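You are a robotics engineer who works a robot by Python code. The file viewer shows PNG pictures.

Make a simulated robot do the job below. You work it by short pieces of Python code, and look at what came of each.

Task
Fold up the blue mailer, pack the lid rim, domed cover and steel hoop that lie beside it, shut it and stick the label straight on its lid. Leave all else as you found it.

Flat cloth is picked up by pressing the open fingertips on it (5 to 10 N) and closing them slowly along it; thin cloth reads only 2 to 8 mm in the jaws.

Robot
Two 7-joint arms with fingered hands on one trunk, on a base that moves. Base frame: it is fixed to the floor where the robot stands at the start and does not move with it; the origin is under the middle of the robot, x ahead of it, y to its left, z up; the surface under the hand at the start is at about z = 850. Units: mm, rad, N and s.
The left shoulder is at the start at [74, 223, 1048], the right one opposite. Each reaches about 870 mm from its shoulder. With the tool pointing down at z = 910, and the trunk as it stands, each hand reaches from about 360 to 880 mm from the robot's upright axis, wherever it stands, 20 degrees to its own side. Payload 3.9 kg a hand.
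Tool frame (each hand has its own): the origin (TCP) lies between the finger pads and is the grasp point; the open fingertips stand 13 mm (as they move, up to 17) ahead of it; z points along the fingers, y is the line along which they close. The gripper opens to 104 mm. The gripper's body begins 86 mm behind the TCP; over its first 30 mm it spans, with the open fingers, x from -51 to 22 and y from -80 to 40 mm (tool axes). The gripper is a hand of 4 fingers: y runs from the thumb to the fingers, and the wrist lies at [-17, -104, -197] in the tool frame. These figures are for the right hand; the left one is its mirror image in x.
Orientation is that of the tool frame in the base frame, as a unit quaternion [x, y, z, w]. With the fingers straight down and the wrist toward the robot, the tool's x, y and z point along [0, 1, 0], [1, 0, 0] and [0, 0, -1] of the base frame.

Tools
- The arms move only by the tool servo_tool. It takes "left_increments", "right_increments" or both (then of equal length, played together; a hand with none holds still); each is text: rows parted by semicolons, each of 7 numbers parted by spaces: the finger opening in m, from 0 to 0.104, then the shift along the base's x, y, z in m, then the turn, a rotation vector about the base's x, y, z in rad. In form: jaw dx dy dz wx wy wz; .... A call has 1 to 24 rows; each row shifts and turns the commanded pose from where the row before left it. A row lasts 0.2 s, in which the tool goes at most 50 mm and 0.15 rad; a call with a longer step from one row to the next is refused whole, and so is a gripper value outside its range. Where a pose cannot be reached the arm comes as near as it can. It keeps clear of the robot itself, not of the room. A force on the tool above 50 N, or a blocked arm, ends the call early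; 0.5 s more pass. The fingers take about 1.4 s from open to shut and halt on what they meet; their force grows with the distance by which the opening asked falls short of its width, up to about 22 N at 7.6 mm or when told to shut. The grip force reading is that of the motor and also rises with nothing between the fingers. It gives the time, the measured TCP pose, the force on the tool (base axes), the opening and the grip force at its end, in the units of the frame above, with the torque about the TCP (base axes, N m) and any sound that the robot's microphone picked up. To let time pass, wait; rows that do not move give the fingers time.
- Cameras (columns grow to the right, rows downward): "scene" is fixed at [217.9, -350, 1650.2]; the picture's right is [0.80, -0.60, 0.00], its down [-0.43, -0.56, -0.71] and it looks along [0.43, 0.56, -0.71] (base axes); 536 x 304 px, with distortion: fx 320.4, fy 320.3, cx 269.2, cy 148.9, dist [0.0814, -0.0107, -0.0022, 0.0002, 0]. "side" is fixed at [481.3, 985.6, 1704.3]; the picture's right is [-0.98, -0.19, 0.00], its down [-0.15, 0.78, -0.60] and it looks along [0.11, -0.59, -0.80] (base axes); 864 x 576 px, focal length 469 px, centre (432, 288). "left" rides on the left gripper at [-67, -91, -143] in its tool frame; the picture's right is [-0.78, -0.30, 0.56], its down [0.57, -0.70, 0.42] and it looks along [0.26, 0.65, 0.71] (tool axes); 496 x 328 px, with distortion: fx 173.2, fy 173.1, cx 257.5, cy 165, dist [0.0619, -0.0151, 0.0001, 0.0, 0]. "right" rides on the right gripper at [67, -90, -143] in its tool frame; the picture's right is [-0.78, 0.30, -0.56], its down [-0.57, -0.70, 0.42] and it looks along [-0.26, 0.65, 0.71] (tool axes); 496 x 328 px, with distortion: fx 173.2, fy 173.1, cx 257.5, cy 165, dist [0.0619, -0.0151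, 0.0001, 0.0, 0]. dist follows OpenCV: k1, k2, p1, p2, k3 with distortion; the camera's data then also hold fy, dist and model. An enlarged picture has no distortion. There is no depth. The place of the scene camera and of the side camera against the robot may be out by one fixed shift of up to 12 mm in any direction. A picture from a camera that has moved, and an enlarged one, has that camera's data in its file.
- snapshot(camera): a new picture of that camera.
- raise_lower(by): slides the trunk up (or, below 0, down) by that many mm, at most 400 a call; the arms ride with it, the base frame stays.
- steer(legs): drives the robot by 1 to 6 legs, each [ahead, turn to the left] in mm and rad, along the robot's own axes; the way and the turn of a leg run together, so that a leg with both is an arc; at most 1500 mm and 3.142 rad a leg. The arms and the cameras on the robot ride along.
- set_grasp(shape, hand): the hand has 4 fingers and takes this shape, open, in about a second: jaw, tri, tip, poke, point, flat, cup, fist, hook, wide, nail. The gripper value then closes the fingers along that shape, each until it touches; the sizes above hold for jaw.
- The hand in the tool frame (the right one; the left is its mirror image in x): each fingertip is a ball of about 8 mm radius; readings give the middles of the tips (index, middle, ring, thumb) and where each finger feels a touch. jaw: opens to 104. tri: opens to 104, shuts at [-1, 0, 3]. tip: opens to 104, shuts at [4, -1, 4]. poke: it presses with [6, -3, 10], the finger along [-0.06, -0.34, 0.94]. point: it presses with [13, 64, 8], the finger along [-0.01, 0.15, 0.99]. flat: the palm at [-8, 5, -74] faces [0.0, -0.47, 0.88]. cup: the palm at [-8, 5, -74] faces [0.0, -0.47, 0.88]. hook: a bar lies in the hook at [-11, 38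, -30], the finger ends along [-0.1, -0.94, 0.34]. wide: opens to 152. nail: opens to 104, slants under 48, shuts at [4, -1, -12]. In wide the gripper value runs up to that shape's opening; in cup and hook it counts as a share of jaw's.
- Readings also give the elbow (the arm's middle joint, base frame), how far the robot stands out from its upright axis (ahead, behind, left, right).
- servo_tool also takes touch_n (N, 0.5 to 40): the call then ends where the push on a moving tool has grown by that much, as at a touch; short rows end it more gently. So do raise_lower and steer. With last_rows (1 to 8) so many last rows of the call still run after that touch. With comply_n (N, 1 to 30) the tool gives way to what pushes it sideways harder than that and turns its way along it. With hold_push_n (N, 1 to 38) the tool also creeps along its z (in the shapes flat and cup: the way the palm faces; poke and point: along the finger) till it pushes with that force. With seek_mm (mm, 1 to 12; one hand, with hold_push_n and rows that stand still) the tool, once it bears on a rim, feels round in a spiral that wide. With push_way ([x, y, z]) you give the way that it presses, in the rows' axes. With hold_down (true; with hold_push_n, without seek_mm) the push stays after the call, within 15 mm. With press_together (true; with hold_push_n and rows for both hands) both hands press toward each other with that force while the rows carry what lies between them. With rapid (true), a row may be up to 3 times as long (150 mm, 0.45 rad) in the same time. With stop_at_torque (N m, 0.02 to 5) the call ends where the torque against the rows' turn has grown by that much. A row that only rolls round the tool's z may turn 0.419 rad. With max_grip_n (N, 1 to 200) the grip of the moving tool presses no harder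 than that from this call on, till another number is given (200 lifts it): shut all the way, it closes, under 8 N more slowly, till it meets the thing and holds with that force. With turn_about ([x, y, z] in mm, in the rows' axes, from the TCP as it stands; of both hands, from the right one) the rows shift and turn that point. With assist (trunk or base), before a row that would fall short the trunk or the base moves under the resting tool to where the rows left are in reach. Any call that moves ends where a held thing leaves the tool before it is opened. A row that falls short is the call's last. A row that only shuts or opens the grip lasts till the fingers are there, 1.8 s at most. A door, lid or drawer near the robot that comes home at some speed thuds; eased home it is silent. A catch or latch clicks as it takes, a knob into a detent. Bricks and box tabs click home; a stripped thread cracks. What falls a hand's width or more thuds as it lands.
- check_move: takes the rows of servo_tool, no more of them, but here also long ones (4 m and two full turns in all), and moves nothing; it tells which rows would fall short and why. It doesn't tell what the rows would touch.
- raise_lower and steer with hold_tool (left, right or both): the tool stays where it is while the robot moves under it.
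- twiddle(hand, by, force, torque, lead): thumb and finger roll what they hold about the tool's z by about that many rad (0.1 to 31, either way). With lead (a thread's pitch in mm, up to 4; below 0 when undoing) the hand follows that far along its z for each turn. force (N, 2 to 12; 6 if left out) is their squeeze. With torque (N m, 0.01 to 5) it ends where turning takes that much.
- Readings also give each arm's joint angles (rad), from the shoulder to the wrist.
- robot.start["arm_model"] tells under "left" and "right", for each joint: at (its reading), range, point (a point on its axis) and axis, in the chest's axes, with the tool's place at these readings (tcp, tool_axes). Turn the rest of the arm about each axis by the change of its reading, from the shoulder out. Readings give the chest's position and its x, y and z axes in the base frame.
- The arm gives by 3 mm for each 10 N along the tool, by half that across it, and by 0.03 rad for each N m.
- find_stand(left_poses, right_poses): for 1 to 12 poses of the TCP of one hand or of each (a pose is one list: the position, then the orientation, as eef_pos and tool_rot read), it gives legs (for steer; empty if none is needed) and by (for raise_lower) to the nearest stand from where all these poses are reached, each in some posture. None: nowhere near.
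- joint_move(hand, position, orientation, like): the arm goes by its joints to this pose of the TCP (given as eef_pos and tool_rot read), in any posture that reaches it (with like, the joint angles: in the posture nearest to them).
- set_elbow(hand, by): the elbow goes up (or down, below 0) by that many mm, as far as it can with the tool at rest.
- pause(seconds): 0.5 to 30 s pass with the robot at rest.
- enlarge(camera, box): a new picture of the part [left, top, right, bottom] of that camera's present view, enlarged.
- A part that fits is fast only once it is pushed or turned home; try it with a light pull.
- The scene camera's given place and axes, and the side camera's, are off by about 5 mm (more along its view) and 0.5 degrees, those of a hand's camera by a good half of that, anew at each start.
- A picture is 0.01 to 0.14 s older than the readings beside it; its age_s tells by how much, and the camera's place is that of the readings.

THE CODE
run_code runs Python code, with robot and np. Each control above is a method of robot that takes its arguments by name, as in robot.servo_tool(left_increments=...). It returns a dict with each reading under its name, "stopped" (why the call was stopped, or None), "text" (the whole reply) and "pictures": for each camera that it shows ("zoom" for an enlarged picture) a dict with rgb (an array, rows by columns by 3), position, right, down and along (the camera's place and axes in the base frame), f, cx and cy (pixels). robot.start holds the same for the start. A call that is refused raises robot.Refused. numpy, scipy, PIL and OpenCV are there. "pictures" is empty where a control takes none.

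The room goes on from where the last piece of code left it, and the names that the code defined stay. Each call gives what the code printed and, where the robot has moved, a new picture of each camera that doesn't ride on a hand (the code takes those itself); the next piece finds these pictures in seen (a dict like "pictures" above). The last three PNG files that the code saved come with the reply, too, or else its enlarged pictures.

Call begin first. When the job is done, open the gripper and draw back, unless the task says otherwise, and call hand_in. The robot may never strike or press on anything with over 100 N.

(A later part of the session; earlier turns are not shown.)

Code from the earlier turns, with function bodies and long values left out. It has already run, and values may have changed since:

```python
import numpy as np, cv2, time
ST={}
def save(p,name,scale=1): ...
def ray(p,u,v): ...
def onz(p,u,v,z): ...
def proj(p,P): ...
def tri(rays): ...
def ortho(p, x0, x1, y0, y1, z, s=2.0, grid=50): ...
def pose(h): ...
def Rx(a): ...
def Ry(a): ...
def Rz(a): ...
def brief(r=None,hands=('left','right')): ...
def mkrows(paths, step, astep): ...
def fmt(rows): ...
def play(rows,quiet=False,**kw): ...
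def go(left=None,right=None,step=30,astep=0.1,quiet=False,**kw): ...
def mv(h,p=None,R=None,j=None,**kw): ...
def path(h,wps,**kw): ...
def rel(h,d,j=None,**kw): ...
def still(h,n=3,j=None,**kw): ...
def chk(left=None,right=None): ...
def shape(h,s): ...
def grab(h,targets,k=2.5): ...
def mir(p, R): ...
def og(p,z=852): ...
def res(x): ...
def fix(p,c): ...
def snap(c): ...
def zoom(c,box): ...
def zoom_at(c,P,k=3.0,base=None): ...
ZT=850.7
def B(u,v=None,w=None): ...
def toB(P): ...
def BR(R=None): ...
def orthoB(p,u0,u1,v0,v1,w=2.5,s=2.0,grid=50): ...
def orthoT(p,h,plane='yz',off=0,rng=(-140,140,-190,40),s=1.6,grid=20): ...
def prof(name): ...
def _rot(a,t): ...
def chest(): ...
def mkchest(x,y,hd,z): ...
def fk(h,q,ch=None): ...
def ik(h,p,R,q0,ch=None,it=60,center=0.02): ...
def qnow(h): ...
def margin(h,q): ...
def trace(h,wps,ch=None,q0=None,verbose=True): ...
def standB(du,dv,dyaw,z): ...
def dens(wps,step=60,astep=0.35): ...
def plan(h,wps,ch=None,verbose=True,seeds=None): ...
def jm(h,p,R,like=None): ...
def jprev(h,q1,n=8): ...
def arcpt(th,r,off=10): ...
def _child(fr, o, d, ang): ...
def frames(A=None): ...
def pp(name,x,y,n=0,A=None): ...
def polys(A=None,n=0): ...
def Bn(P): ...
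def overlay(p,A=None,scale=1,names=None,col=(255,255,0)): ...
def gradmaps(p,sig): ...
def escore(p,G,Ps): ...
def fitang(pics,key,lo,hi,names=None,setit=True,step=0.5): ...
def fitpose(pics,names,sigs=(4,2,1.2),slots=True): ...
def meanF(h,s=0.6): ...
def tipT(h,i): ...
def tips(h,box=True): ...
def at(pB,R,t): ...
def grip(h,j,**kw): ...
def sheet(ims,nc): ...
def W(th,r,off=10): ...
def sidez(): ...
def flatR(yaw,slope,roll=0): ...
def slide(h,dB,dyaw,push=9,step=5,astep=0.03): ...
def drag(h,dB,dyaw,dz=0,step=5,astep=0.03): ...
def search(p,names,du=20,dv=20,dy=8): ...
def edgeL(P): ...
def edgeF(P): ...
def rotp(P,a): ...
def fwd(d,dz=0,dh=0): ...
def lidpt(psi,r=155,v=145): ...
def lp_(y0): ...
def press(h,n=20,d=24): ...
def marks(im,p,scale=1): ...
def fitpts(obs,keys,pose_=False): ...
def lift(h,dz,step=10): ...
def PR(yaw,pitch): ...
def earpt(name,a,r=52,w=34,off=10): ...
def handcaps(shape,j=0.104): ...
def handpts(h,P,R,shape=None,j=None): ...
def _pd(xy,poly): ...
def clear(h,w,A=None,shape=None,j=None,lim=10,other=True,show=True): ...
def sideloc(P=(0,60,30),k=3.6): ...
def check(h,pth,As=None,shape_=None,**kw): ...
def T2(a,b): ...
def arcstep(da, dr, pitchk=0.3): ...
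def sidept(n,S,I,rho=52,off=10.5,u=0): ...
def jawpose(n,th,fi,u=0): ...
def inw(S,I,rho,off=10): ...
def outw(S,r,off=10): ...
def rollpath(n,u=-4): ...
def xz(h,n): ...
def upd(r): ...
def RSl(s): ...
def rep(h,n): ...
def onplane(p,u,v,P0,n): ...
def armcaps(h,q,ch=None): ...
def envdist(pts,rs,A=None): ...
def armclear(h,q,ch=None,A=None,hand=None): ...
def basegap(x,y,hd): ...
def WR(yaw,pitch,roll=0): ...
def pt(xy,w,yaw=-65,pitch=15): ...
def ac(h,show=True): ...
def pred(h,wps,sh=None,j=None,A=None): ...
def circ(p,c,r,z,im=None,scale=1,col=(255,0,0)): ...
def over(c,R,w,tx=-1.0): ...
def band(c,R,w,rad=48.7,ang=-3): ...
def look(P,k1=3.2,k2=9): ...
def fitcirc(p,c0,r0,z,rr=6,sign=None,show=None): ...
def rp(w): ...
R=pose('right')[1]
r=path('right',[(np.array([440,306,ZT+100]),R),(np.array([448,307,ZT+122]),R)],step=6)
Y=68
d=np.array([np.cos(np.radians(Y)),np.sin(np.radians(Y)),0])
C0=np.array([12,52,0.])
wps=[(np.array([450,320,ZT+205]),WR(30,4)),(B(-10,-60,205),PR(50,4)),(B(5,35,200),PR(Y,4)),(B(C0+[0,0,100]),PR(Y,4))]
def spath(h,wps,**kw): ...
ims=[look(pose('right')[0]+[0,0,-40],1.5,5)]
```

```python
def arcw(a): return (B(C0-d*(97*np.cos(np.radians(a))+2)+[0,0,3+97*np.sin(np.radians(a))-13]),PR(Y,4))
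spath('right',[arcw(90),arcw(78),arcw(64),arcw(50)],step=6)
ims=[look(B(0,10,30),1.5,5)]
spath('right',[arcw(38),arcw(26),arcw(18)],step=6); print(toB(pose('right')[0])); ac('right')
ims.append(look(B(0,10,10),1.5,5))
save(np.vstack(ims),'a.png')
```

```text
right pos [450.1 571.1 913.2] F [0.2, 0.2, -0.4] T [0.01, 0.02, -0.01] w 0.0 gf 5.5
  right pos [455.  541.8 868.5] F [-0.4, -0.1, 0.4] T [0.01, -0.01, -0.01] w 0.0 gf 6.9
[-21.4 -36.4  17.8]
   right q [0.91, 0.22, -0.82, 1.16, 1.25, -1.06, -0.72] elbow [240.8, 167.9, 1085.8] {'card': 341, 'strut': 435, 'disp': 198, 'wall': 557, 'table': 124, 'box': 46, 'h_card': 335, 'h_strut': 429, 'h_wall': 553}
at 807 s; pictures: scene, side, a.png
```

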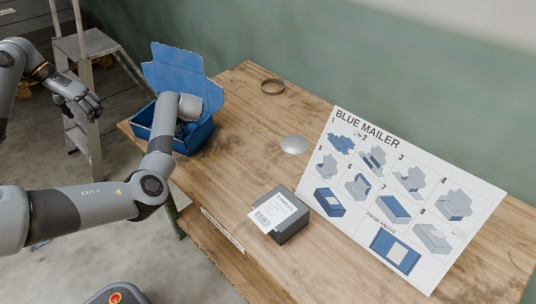

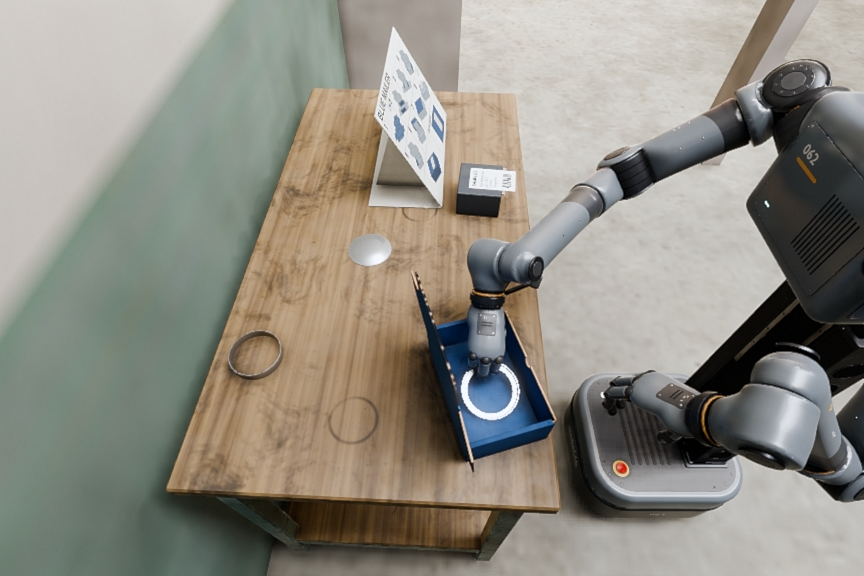

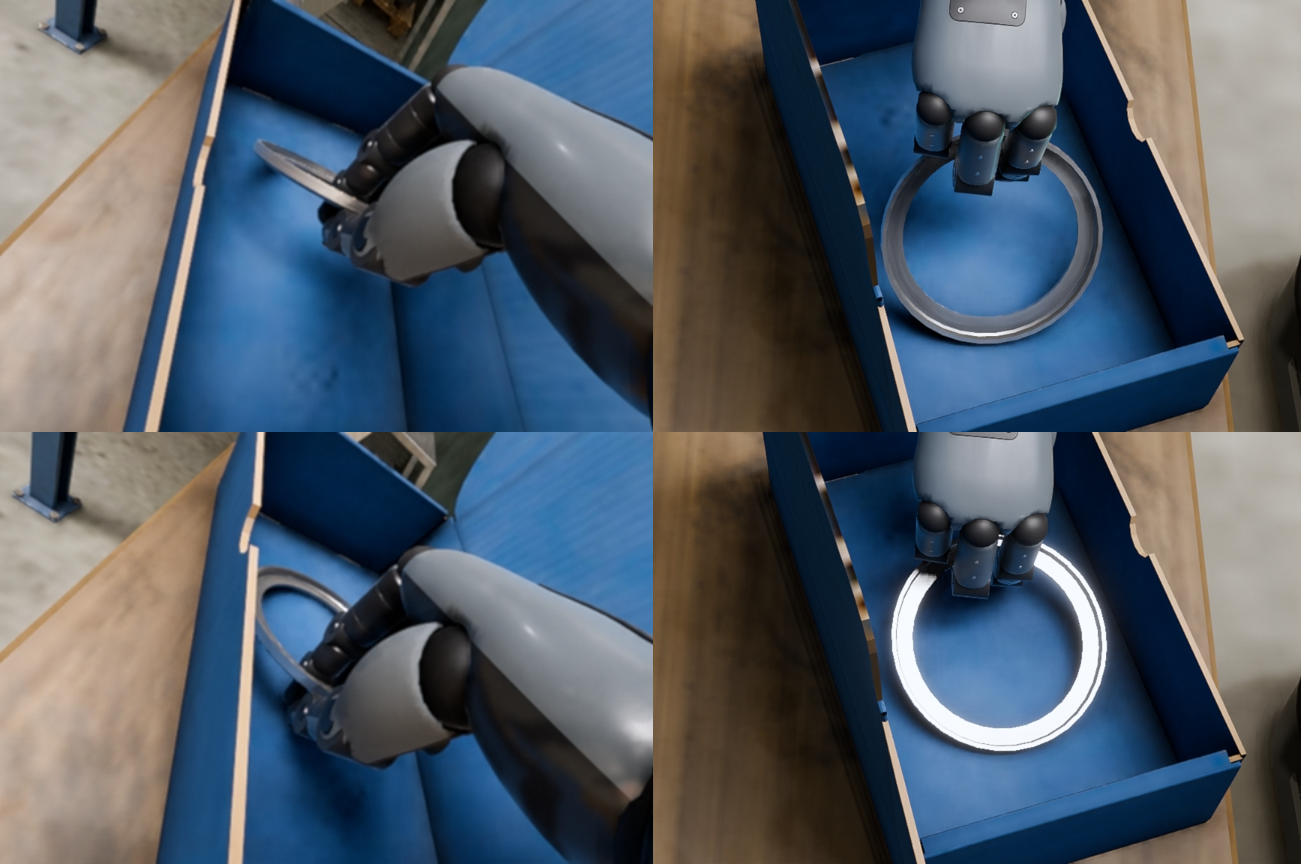

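```python
spath('right',[(B(-5,-40,15),PR(Y,4))],step=4)
r=play({'right':[[j,0,0,0,0,0,0] for j in (0.006,0.012,0.018,0.024,0.030,0.030)]},max_grip_n=200)
r=rel('right',[0,0,30],step=8); r=rel('right',[0,0,70],step=20)
ims=[look(B(0,10,10),1.3,5)]; save(np.vstack(ims),'a.png')
zs=zoom_at('side',B(0,0,5),6); zr=snap('right')
save(sheet([orthoB(z_,-85,85,-125,125,5,2.6,25) for z_ in (zs,zr)],2),'b.png')
```

```text
right pos [469.8 545.6 865.7] F [0.3, -0.3, -1.1] T [0.02, 0.01, 0.01] w 0.0 gf 9.6
  right pos [468.4 545.  868.7] F [-0.8, -0.1, 4.9] T [-0.16, 0.02, 0.02] w 32.5 gf 0.0
  right pos [469.6 545.4 897.7] F [-0.6, 0.7, 0.2] T [-0.03, -0.05, 0.0] w 29.7 gf 0.0
  right pos [470.2 545.6 966.6] F [-0.3, 0.5, 0.3] T [-0.01, 0.05, 0.01] w 29.7 gf 0.2
at 814 s; pictures: scene, side, a.png, b.png
```

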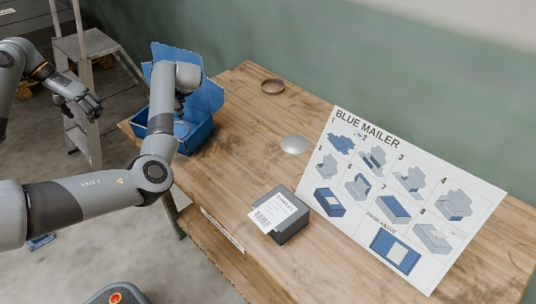

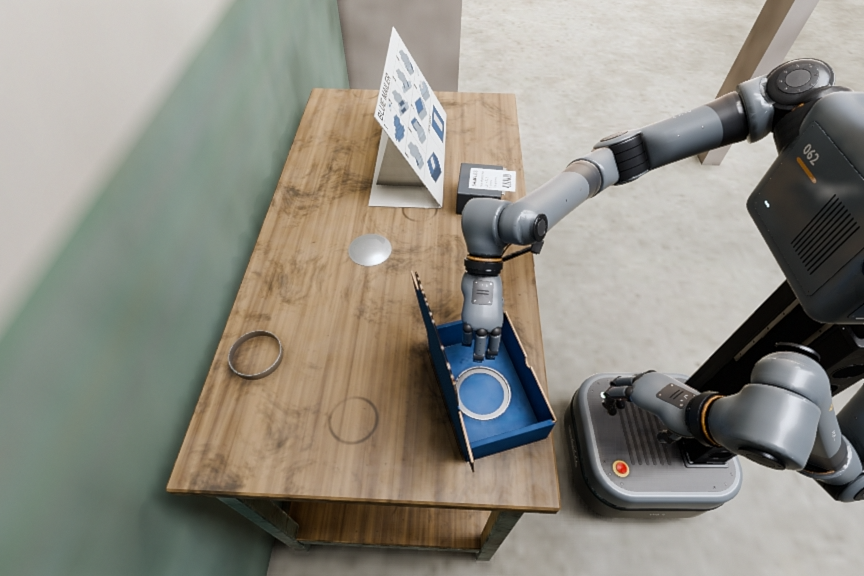

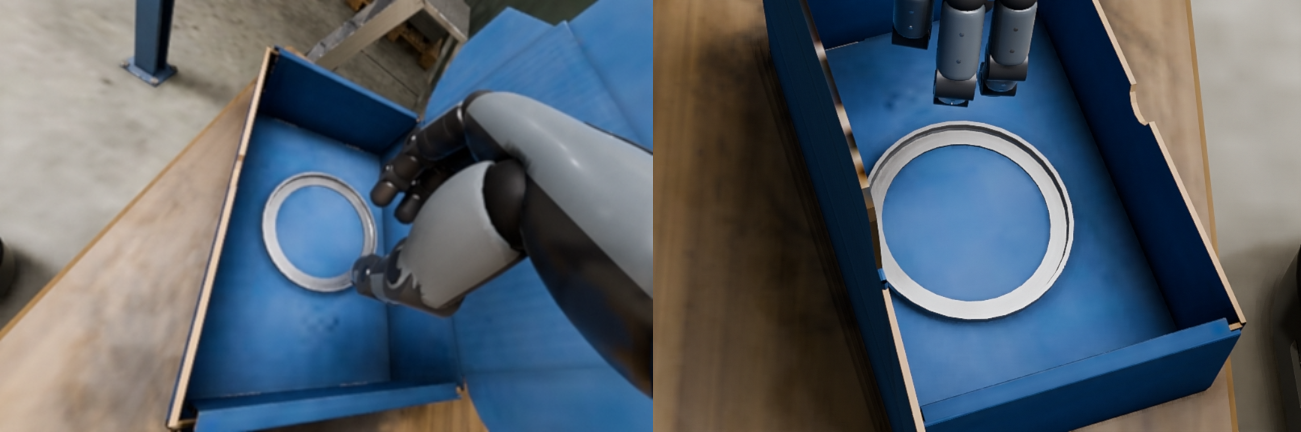

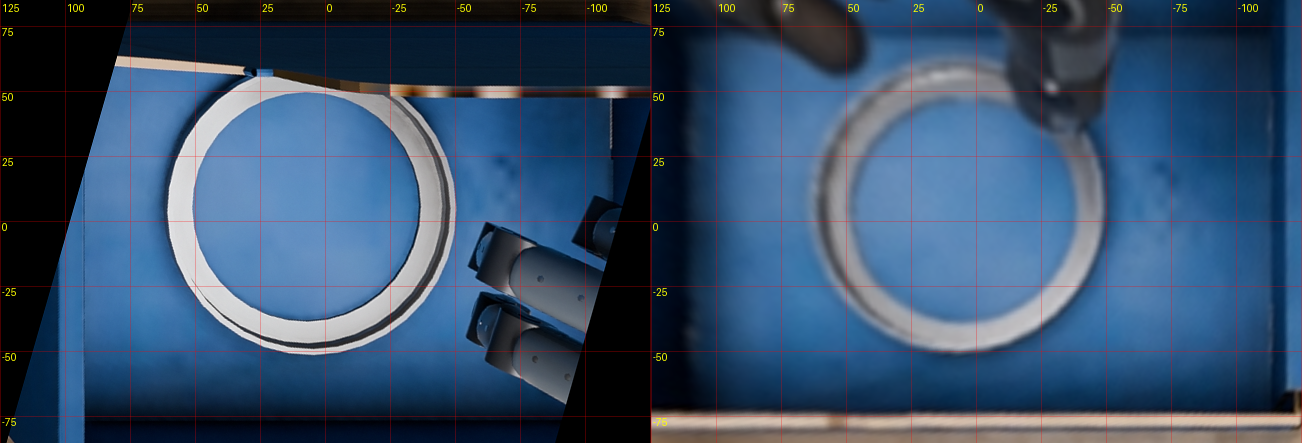

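```python
wps=[(B(-15,-60,150),PR(55,4)),(np.array([480,330,ZT+150]),WR(20,6))]
pred('right',wps); path('right',wps,step=25); shape('right','point')
RIM=np.array([5.5,6.0])
for ax,ay,hd,z in ((-270,300,11,1050),(-270,300,11,1150),(-320,290,11,1050),(-200,315,11,1100)):
    ch=mkchest(ax,ay,hd,z); print(ax,ay,hd,z)
    q=np.array([0.4,0.6,-0.3,1.6,0,-1.5,1.2])
    for w in (pt((560,300),8,5,15),pt((445,305),8,5,15),(np.array([300,285,ZT+60]),WR(8,50)),(np.array([300,285,ZT+11]),WR(8,90)),(np.array([351,293,ZT+11]),WR(8,90)),(np.array([400,300,ZT+120]),WR(8,70)),(np.array([420,300,ZT+140]),WR(8,20))):
        for _ in range(2): q,e,pts=ik('right',w[0],w[1],q,ch,it=100)
        print('  %.0f'%e,np.round(q,2).tolist(),'m %.2f'%margin('right',q).min(),'elbow',pts[3].round(0),{k:v for k,v in armclear('right',q,ch).items() if v<70})
```

```text
  0 [0.98, 0.38, -0.76, 1.47, 1.16, -1.17, -0.26] {'card': 364, 'strut': 440, 'disp': 207, 'wall': 562, 'table': 234, 'box': 120, 'h_card': 363, 'h_strut': 457, 'h_wall': 550}
  0 [0.6, 0.79, -0.73, 2.07, 0.44, -1.34, 0.91] {'card': 334, 'strut': 418, 'disp': 209, 'wall': 655, 'table': 240, 'box': 227, 'h_card': 266, 'h_strut': 359, 'h_wall': 560}
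  right pos [ 480.8  330.  1000.9] F [0.5, 0.1, 0.0] T [0.0, 0.0, -0.01] w 29.7 gf 0.1
-270 300 11 1050
  0 [0.8, 0.51, -0.57, 1.46, 0.21, -1.2, 0.83] m 0.80 elbow [ 92.  48. 895.] {}
  0 [0.57, 0.58, -0.6, 1.93, 0.11, -1.44, 0.95] m 0.57 elbow [ 46.   6. 857.] {}
  0 [0.19, 0.65, -0.7, 2.26, -0.7, -1.12, 1.19] m 0.25 elbow [-52. -44. 817.] {}
  0 [0.19, 0.69, -0.83, 1.72, -1.83, -1.18, 2.24] m 0.76 elbow [-54. -54. 822.] {}
  0 [0.34, 0.68, -0.88, 1.56, -1.75, -1.19, 2.3] m 0.71 elbow [-13. -37. 834.] {}
  0 [0.4, 0.62, -0.63, 1.87, -1.04, -0.85, 1.57] m 0.64 elbow [  6. -22. 837.] {}
  0 [0.89, 0.64, -0.53, 1.88, 0.33, -1.53, 0.87] m 0.47 elbow [108.  23. 933.] {}
-270 300 11 1150
  0 [0.7, 0.46, -0.66, 1.32, 0.1, -1.0, 0.92] m 0.86 elbow [ 70.  50. 967.] {}
  0 [0.43, 0.53, -0.68, 1.79, -0.05, -1.22, 1.01] m 0.72 elbow [ 10.   6. 927.] {}
  0 [0.03, 0.6, -0.72, 2.05, -1.0, -0.91, 1.45] m 0.47 elbow [-101.  -43.  900.] {}
  0 [0.23, 0.59, -0.94, 1.38, -1.92, -1.36, 2.44] m 0.56 elbow [-49. -24. 908.] {}
  0 [0.39, 0.56, -1.02, 1.21, -1.82, -1.37, 2.5] m 0.50 elbow [ -7.  -3. 920.] {}
  0 [0.37, 0.67, -0.78, 1.69, -1.3, -0.9, 1.94] m 0.83 elbow [ -4. -33. 937.] {}
  0 [0.72, 0.68, -0.66, 1.88, 0.2, -1.35, 0.99] m 0.64 elbow [ 78.  -2. 999.] {}
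-320 290 11 1050
  0 [0.95, 0.45, -0.61, 1.17, 0.26, -1.07, 0.79] m 0.85 elbow [ 65.  71. 925.] {}
  0 [0.69, 0.54, -0.62, 1.73, 0.15, -1.34, 0.93] m 0.66 elbow [ 21.  17. 875.] {}
  0 [0.31, 0.63, -0.68, 2.11, -0.63, -1.07, 1.21] m 0.40 elbow [-69. -40. 826.] {}
  0 [0.31, 0.64, -0.82, 1.56, -1.8, -1.15, 2.3] m 0.70 elbow [-72. -42. 825.] {}
  0 [0.47, 0.63, -0.89, 1.38, -1.72, -1.17, 2.37] m 0.63 elbow [-32. -23. 842.] {}
  0 [0.52, 0.59, -0.64, 1.68, -1.05, -0.79, 1.65] m 0.83 elbow [-15. -12. 850.] {}
  0 [1.0, 0.62, -0.59, 1.66, 0.37, -1.41, 0.86] m 0.60 elbow [ 72.  28. 957.] {}
-200 315 11 1100
  0 [0.54, 0.54, -0.57, 1.73, 0.08, -1.24, 0.89] m 0.77 elbow [109.  26. 898.] {}
  0 [0.31, 0.56, -0.63, 2.12, -0.08, -1.42, 0.96] m 0.39 elbow [ 49.   0. 867.] {}
  0 [-0.12, 0.65, -0.75, 2.35, -1.0, -1.02, 1.3] m 0.17 elbow [-71. -50. 857.] {}
  0 [0.04, 0.72, -0.9, 1.74, -1.95, -1.32, 2.29] m 0.68 elbow [-27. -54. 868.] {}
  0 [0.2, 0.71, -0.95, 1.61, -1.85, -1.33, 2.32] m 0.68 elbow [ 17. -40. 874.] {}
  0 [0.2, 0.71, -0.7, 2.02, -1.22, -0.93, 1.69] m 0.49 elbow [ 22. -43. 878.] {}
  0 [0.64, 0.63, -0.53, 2.15, 0.18, -1.6, 0.91] m 0.36 elbow [133.  13. 929.] {}
at 819 s; pictures: scene, side
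```

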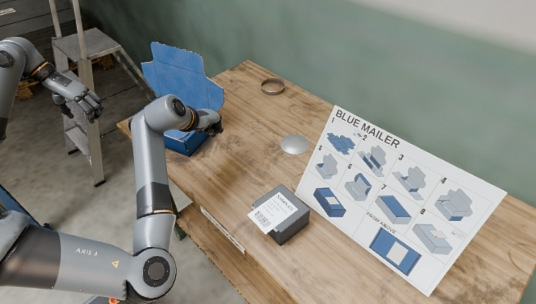

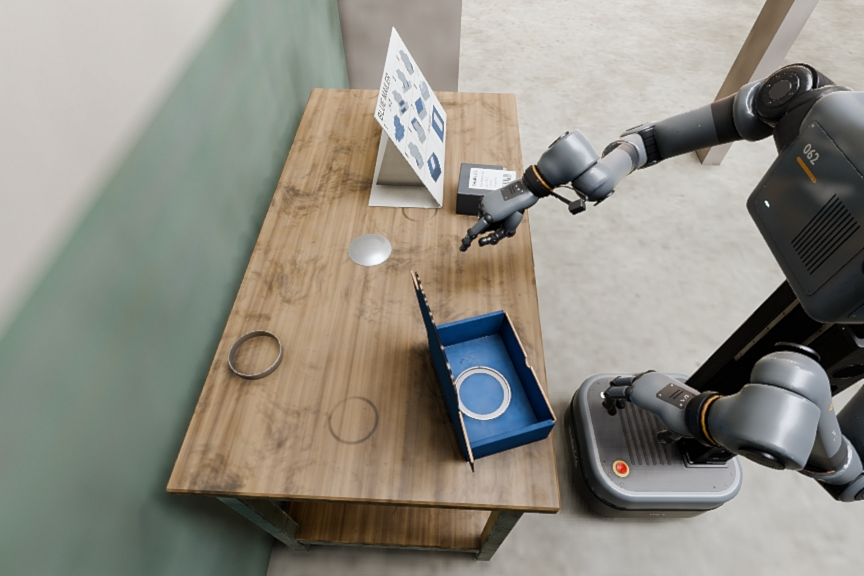

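```python
r=upd(robot.steer(legs=[[120,0]])); print(ST['robot x, y, heading']); 
shape('right','wide'); grip('right',0.128)
zs=zoom_at('side',[771,272,855],8); zc=zoom_at('scene',[771,272,855],6)
for z_ in (zs,zc): print(fitcirc(z_,(771,272),51.7,ZT+1.2,7,1))
w=(np.array([760,272,ZT+70]),WR(-3,0)); pred('right',[w,(np.array([771,272,ZT+6]),WR(-3,0)),(np.array([560,295,ZT+6]),WR(3,0))]); mv('right',*w); ac('right')
zr=zoom_at('right',[771,272,855],2.5); print(fitcirc(zr,(771,272),51.7,ZT+1.2,7,1)); save(ortho(zr,700,840,200,340,ZT+1,4,25),'a.png')
```

```text
[-4.2, 350.7, 0.191]
(array([770.7, 271. ]), 52.0, 72)
(array([771.1, 271.1]), 51.9, 72)
  0 [0.78, 0.56, -0.67, 1.26, 0.41, -1.19, 0.89] {'card': 108, 'strut': 203, 'disp': 108, 'wall': 377, 'table': 177, 'box': 132, 'h_card': 112, 'h_strut': 186, 'h_wall': 265}
  0 [0.79, 0.49, -0.75, 1.05, 0.38, -1.01, 0.91] {'card': 102, 'strut': 191, 'disp': 87, 'wall': 366, 'table': 117, 'box': 126, 'h_card': 106, 'h_strut': 183, 'h_wall': 254}
  0 [0.3, 0.73, -0.78, 1.96, 0.14, -1.3, 1.13] {'card': 214, 'strut': 306, 'disp': 108, 'wall': 572, 'table': 117, 'box': 132, 'h_card': 148, 'h_strut': 235, 'h_wall': 457}
  right pos [759.8 269.9 919.5] F [-0.8, -0.4, 0.9] T [0.0, -0.01, 0.01] w 130.7 gf 0.0
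   right q [0.75, 0.5, -0.58, 1.25, 0.35, -1.21, 0.83] elbow [347.2, 94.6, 1077.6] {'card': 107, 'strut': 202, 'disp': 102, 'wall': 377, 'table': 168, 'box': 130, 'h_card': 109, 'h_strut': 184, 'h_wall': 265}
(array([771.9, 269.6]), 52.7, 58)
at 825 s; pictures: scene, side, a.png
```

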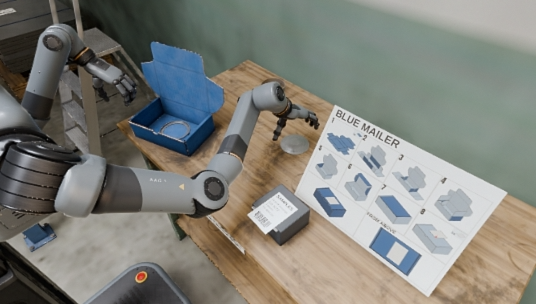

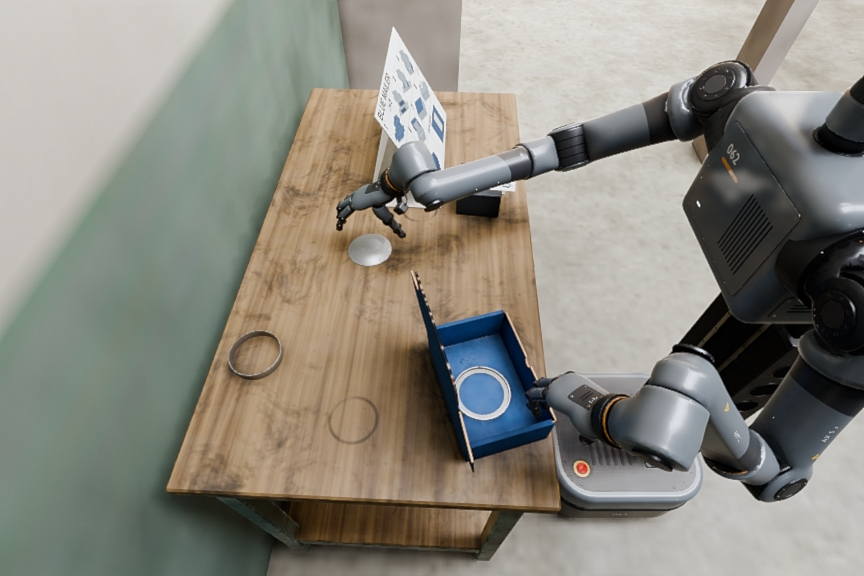

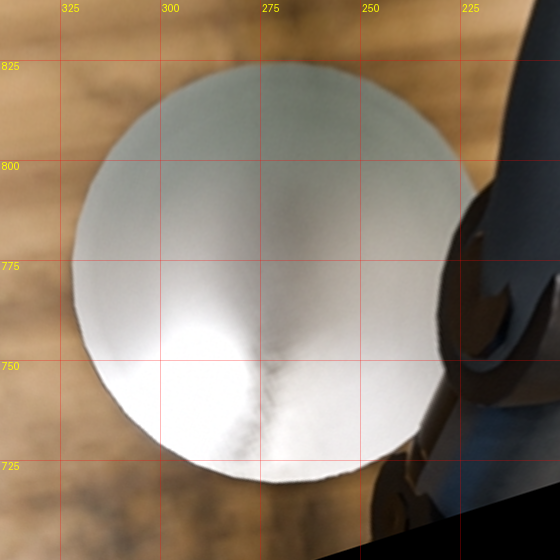

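```python
c=np.array([771,270.7,0]); R=WR(-6,0)
mv('right',*over(c,R,22,1),j=0.120,step=15)
r=rel('right',[0,0,-20],step=3,touch_n=2); print(tips('right',False)[:,2]-ZT, r.get('right_touch'))
rel('right',[0,0,1.5],quiet=True)
r=rel('right',[-60,7,0],step=7,touch_n=6); print(tips('right',False)[:,2]-ZT, r.get('right_touch'))
ims=[look(pose('right')[0],1.8,7)]
if not r.get('stopped'):
    r=rel('right',[-150,17,0],step=12,touch_n=6); print(tips('right',False)[:,2]-ZT, r.get('right_touch'))
    ims.append(look(pose('right')[0],1.8,7))
save(np.vstack(ims),'a.png'); ac('right')
```

```text
right pos [770.9 272.9 872.2] F [0.4, -0.3, -0.6] T [-0.01, -0.01, 0.0] w 120.6 gf 0.0
STOPPED: stopped in row 7 (right hand): the force on the tool changed by as much as was asked; the commanded pose now lies on the row's line, as far along as the tool got
  * stopped in row 7 (right hand) : the force on the tool changed by as much as was asked; the commanded pose now lies on the row's line, as far along as the tool got
  right pos [771.2 272.1 857.5] F [-0.3, 0.0, 0.1] T [0.01, -0.08, -0.01] w 121.1 gf 0.0
[ 8.3  7.8 10.9  9.9] [None, [-10.8, 71.4, 8.7], None, None]
  right pos [712.4 278.3 861.8] F [0.7, -1.1, 2.7] T [-0.06, -0.22, 0.01] w 121.0 gf 0.0
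[13.1 12.1 15.7 13.7] [None, [-6.9, 69.9, 7.7], None, None]
  right pos [562.1 295.4 861.6] F [3.0, -0.7, 5.1] T [-0.12, -0.34, 0.0] w 120.7 gf 0.0
[13.5 12.8 16.2 12.8] [None, [-6.6, 72.9, 8.8], None, None]
   right q [0.23, 0.53, -0.68, 1.92, -0.03, -1.42, 1.13] elbow [219.7, 38.6, 996.4] {'card': 225, 'strut': 317, 'disp': 118, 'wall': 573, 'table': 120, 'box': 112, 'h_card': 140, 'h_strut': 227, 'h_wall': 462}
at 838 s; pictures: scene, side, a.png
```

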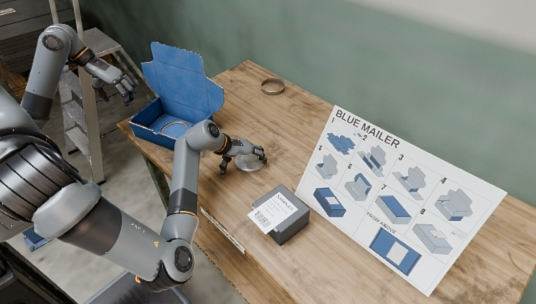

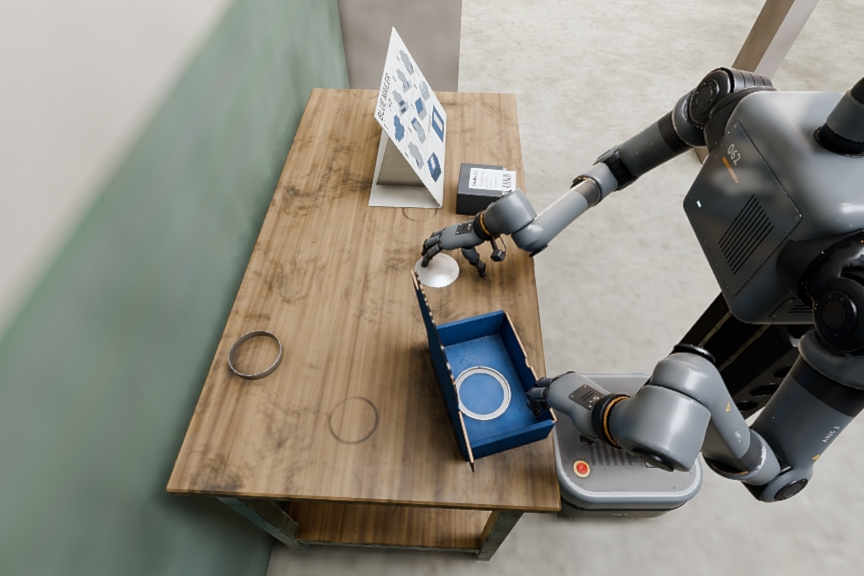

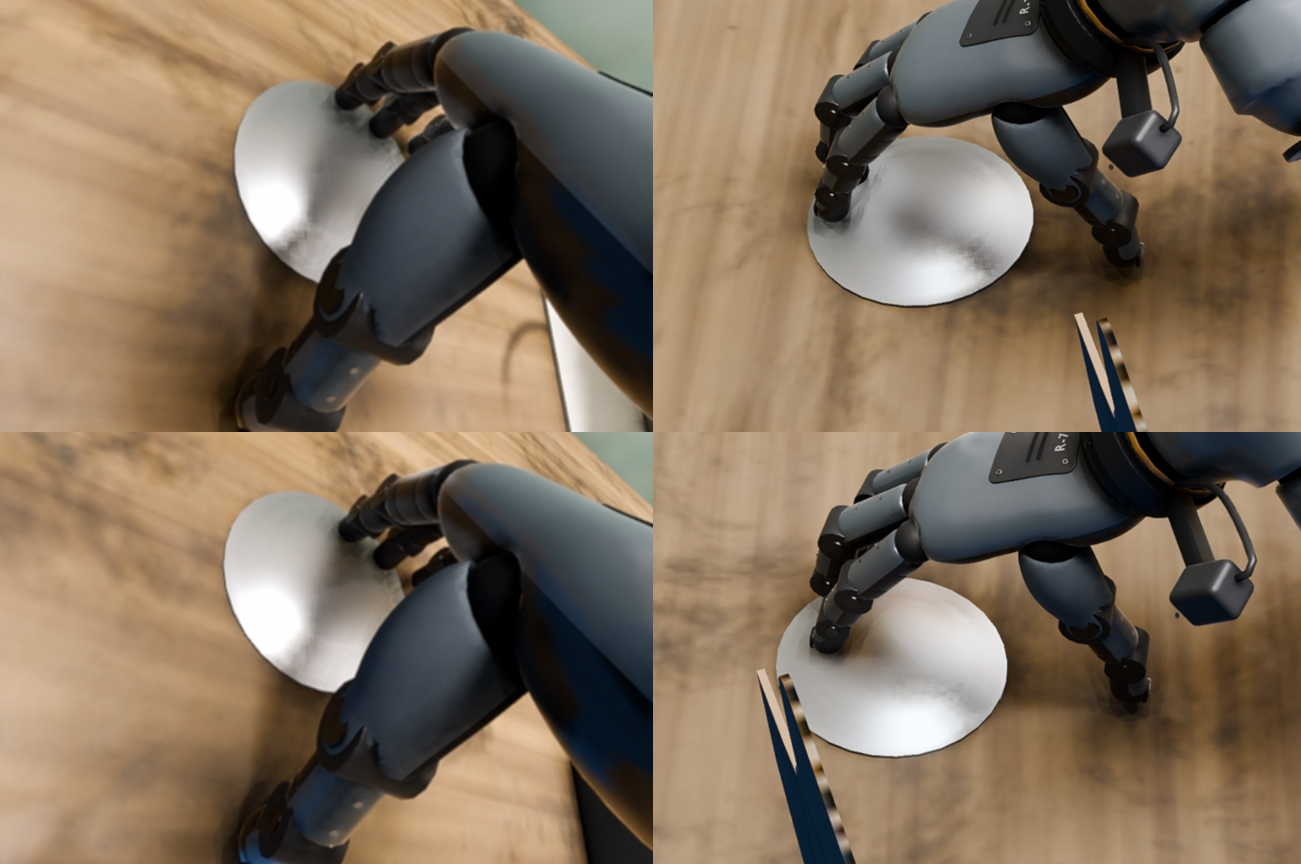

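```python
rel('right',[0,0,35],step=10); shape('right','point')
r=upd(robot.steer(legs=[[-200,0]],hold_tool='right')); print(ST['robot x, y, heading']); 
r=upd(robot.raise_lower(by=-120,hold_tool='right')); ac('right'); ac('left'); print(ST['chest position'])
mv('right',*pt((600,295),70,0,10))
zs=zoom_at('side',[590,295,855],8); zc=zoom_at('scene',[590,295,855],6); zr=zoom_at('right',[590,295,855],2.5)
for z_ in (zs,zc,zr): print(fitcirc(z_,(590,293),51.7,ZT+1.2,12,1))
save(sheet([ortho(z_,515,665,220,370,ZT+1,3,25) for z_ in (zs,zc,zr)],3),'a.png')
```

```text
right pos [561.8 295.  895.3] F [-0.2, 0.3, 0.0] T [0.03, -0.01, 0.0] w 120.2 gf 0.1
[-198.2, 313.2, 0.187]
   right q [0.92, 0.39, -0.54, 1.24, 0.3, -1.44, 0.88] elbow [183.7, 106.0, 989.3] {'card': 232, 'strut': 324, 'disp': 151, 'wall': 567, 'table': 142, 'box': 131, 'h_card': 162, 'h_strut': 256, 'h_wall': 465}
   left q [-0.04, 0.3, 0.26, 2.5, 0.99, -1.99, -0.52] elbow [-172.3, 641.6, 850.0] {'card': 775, 'strut': 870, 'disp': 656, 'wall': 901, 'table': 244, 'box': 219, 'h_card': 664, 'h_strut': 761, 'h_wall': 851}
[-197.6, 314.3, 1125.3]
  right pos [537.6 282.  910.7] F [0.9, 0.2, 0.8] T [-0.03, 0.03, -0.02] w 0.0 gf 0.0
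(array([598.7, 303. ]), 52.1, 62)
(array([599.2, 303.1]), 51.9, 45)
(array([602. , 301.7]), 52.9, 56)
at 849 s; pictures: scene, side, a.png
```

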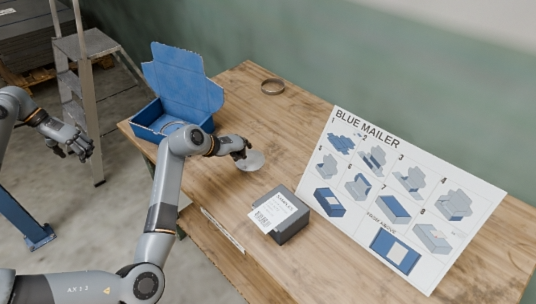

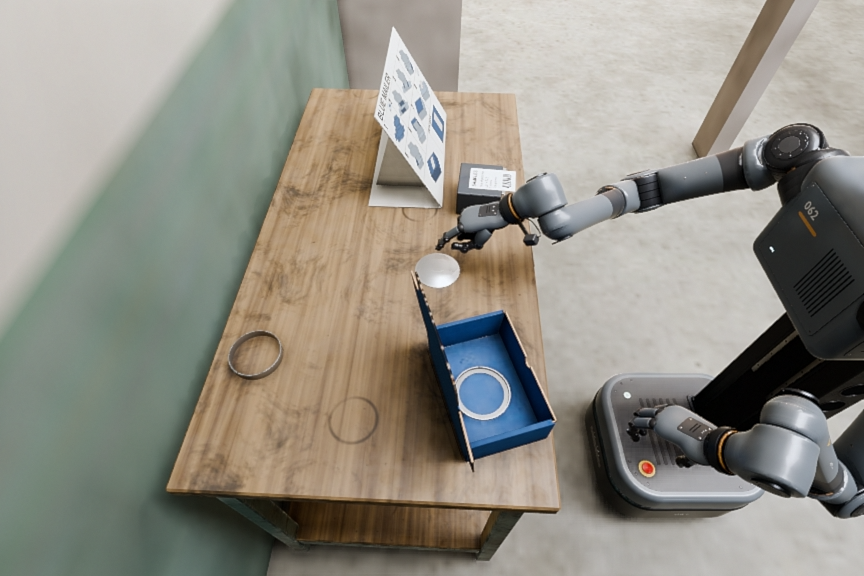

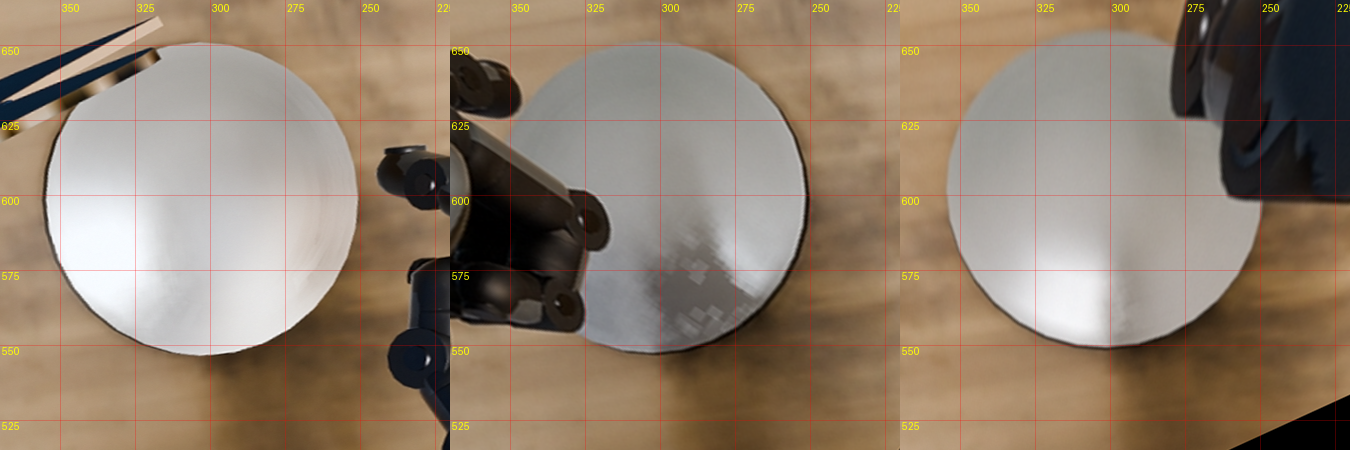

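```python
c=np.array([599,303,0.])
def probe(xy,w0,yaw=0,pitch=18,dz=24):
    mv('right',*pt(xy,w0,yaw,pitch),step=15,quiet=True)
    r=rel('right',[0,0,-dz],step=2,touch_n=1.8,quiet=True); t=tips('right',False)[0]; P,R=pose('right'); tc=r.get('right_touch')
    print('tip',t-[0,0,ZT],'touch',None if not tc or tc[0] is None else P+R.apply(tc[0])-[0,0,ZT],ST['right_wrist_force'],bool(r.get('stopped')))
    rel('right',[0,0,12],quiet=True)
probe(c[:2],34); probe(c[:2]+[35,0],28); probe(c[:2]+[-35,0],28); probe(c[:2]+[-70,0],24)
```

```text
tip [600.  304.1  17.3] touch [600.7 304.   11.3] [0.1, 0.0, 1.9] True
tip [636.6 303.7  11.9] touch [633.9 304.3   5.4] [0.1, 0.0, 2.2] True
tip [562.8 303.3  11.9] touch [564.4 302.2   4.6] [-0.2, 0.6, 1.3] True
tip [529.  304.2   5.8] touch [528.4 303.2  -1. ] [-0.1, -0.4, 0.6] True
at 868 s; pictures: scene, side
```

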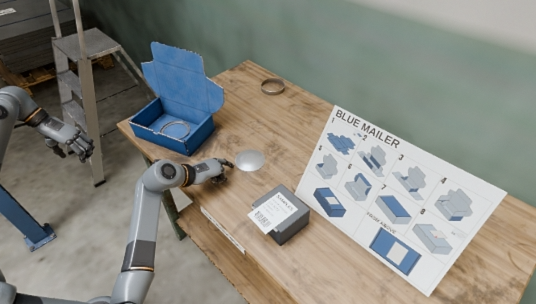

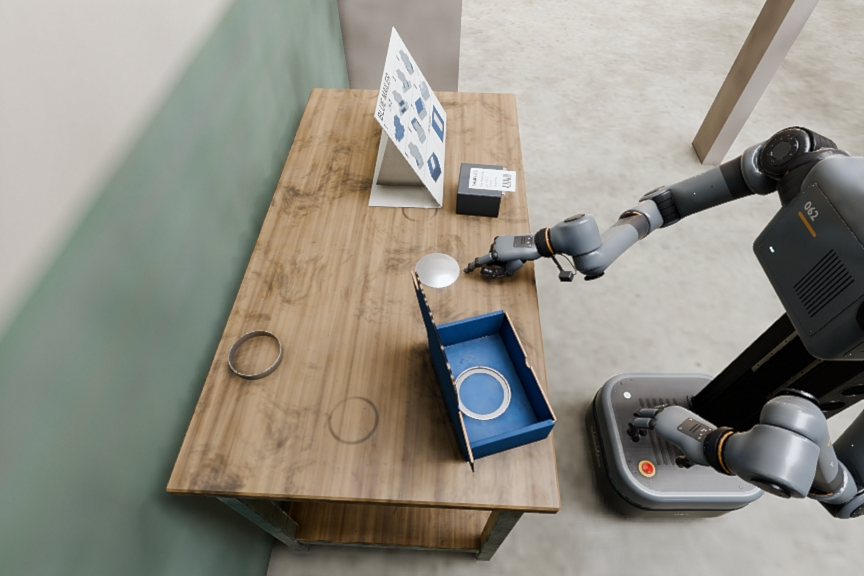

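```python
mv('right',*pt(c[:2]+[8,0],30,0,18),step=20,quiet=True)
r=rel('right',[0,0,-18],step=2,touch_n=2.5); t0=tips('right',False)[0]; print(t0)
rel('right',[0,0,-1.0],quiet=True)
for dd in ([-50,-1,0],[-70,-1,0],[-65,-1,0]):
    r=rel('right',dd,step=10); t=tips('right',False)[0]; print(t,r.get('right_touch'))
    g=t[:2]-[8,0]; zs=zoom_at('side',[*g,855],8); print(fitcirc(zs,g,51.7,ZT+1.2,14,1))
save(look(np.array([*g,855]),2,7),'a.png'); ac('right')
```

```text
right pos [549.2 289.7 846.5] F [-0.1, -0.1, -0.7] T [0.03, -0.02, 0.04] w 0.0 gf 0.1
[609.5 302.8 867.8]
  right pos [499.7 288.9 847.6] F [1.3, -0.2, 3.4] T [0.02, -0.17, -0.02] w 95.8 gf 0.1
[557.9 301.8 868. ] [[12.6, 58.6, 5.0], None, None, None]
(array([547.2, 302.4]), 52.1, 54)
  right pos [429.5 285.4 847.1] F [0.5, -0.2, 2.4] T [0.03, -0.16, 0.0] w 0.1 gf 0.2
[488.5 297.7 866.8] [[12.8, 60.1, 4.9], None, None, None]
(array([479. , 300.8]), 52.1, 54)
  right pos [364.8 284.7 845.2] F [1.3, -0.1, 4.2] T [0.03, -0.21, -0.01] w 0.1 gf 0.1
[423.7 296.9 865.2] [[13.2, 60.6, 4.6], None, None, None]
(array([414.6, 299.9]), 52.1, 53)
   right q [0.2, 0.51, -0.69, 2.13, -0.31, -1.41, 1.06] elbow [18.5, 6.0, 872.2] {'card': 385, 'strut': 470, 'disp': 217, 'wall': 812, 'table': 131, 'box': 216, 'h_card': 272, 'h_strut': 369, 'h_wall': 668}
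at 878 s; pictures: scene, side, a.png
```

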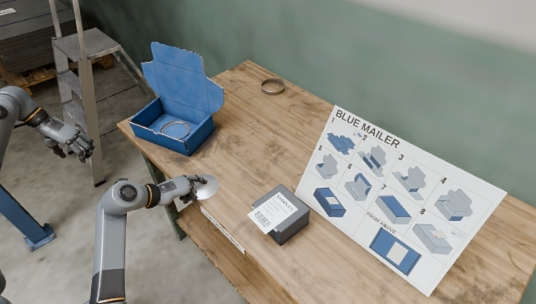

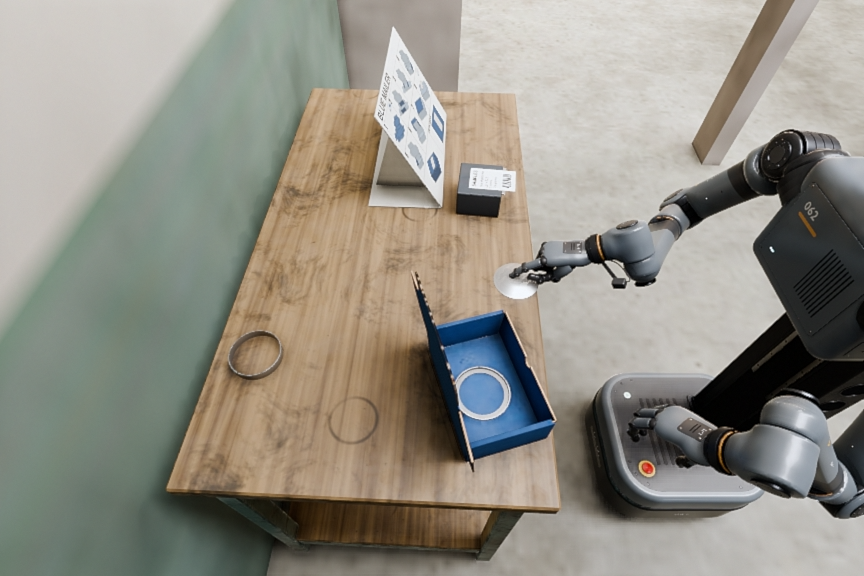

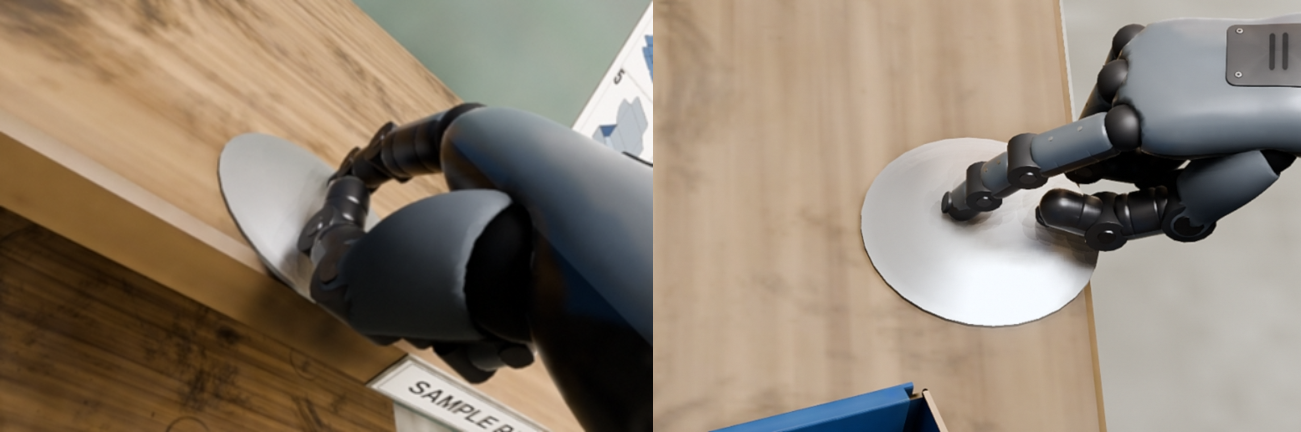

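```python
r=rel('right',[-30,0,0.5],step=5); print(tips('right',False)[0])
rel('right',[0.5,0,8],step=2,quiet=True); rel('right',[0,0,35],step=12,quiet=True)
w=(np.array([290,285,ZT+60]),WR(8,45)); pred('right',[w,(np.array([280,283,ZT+20]),WR(8,85))]); 
mv('right',*w); shape('right','tri'); grip('right',0.05); ac('right')
zs=zoom_at('side',[385,300,855],8); zc=zoom_at('scene',[385,300,855],6); zr=zoom_at('right',[385,300,855],2.5)
for z_ in (zs,zc): print(fitcirc(z_,(385,300),51.7,ZT+1.2,8,1))
save(sheet([ortho(z_,310,460,225,375,ZT+1,3,25) for z_ in (zs,zc)],2),'a.png'); save(zr,'b.png',2)
```

```text
right pos [332.2 287.9 846.7] F [0.7, -0.3, 2.5] T [0.03, -0.14, -0.02] w 95.8 gf 0.1
[390.3 300.9 865. ]
  0 [-0.15, 0.64, -0.78, 2.36, -0.95, -1.05, 1.25] {'card': 480, 'strut': 560, 'disp': 300, 'wall': 926, 'table': 226, 'box': 318, 'h_card': 359, 'h_strut': 450, 'h_wall': 757}
  0 [-0.06, 0.71, -0.89, 1.81, -1.96, -1.27, 2.25] {'card': 477, 'strut': 559, 'disp': 305, 'wall': 936, 'table': 209, 'box': 331, 'h_card': 389, 'h_strut': 479, 'h_wall': 803}
  right pos [290.9 284.1 909. ] F [0.0, 1.2, 0.0] T [-0.01, -0.03, 0.01] w 95.8 gf 0.2
   right q [-0.08, 0.73, -0.83, 2.36, -0.93, -1.12, 1.34] elbow [-54.8, -65.4, 893.4] {'card': 479, 'strut': 559, 'disp': 299, 'wall': 926, 'table': 224, 'box': 318, 'h_card': 351, 'h_strut': 441, 'h_wall': 773}
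(array([379.3, 300.9]), 52.1, 41)
(array([381.1, 300.6]), 51.7, 45)
at 887 s; pictures: scene, side, a.png, b.png
```

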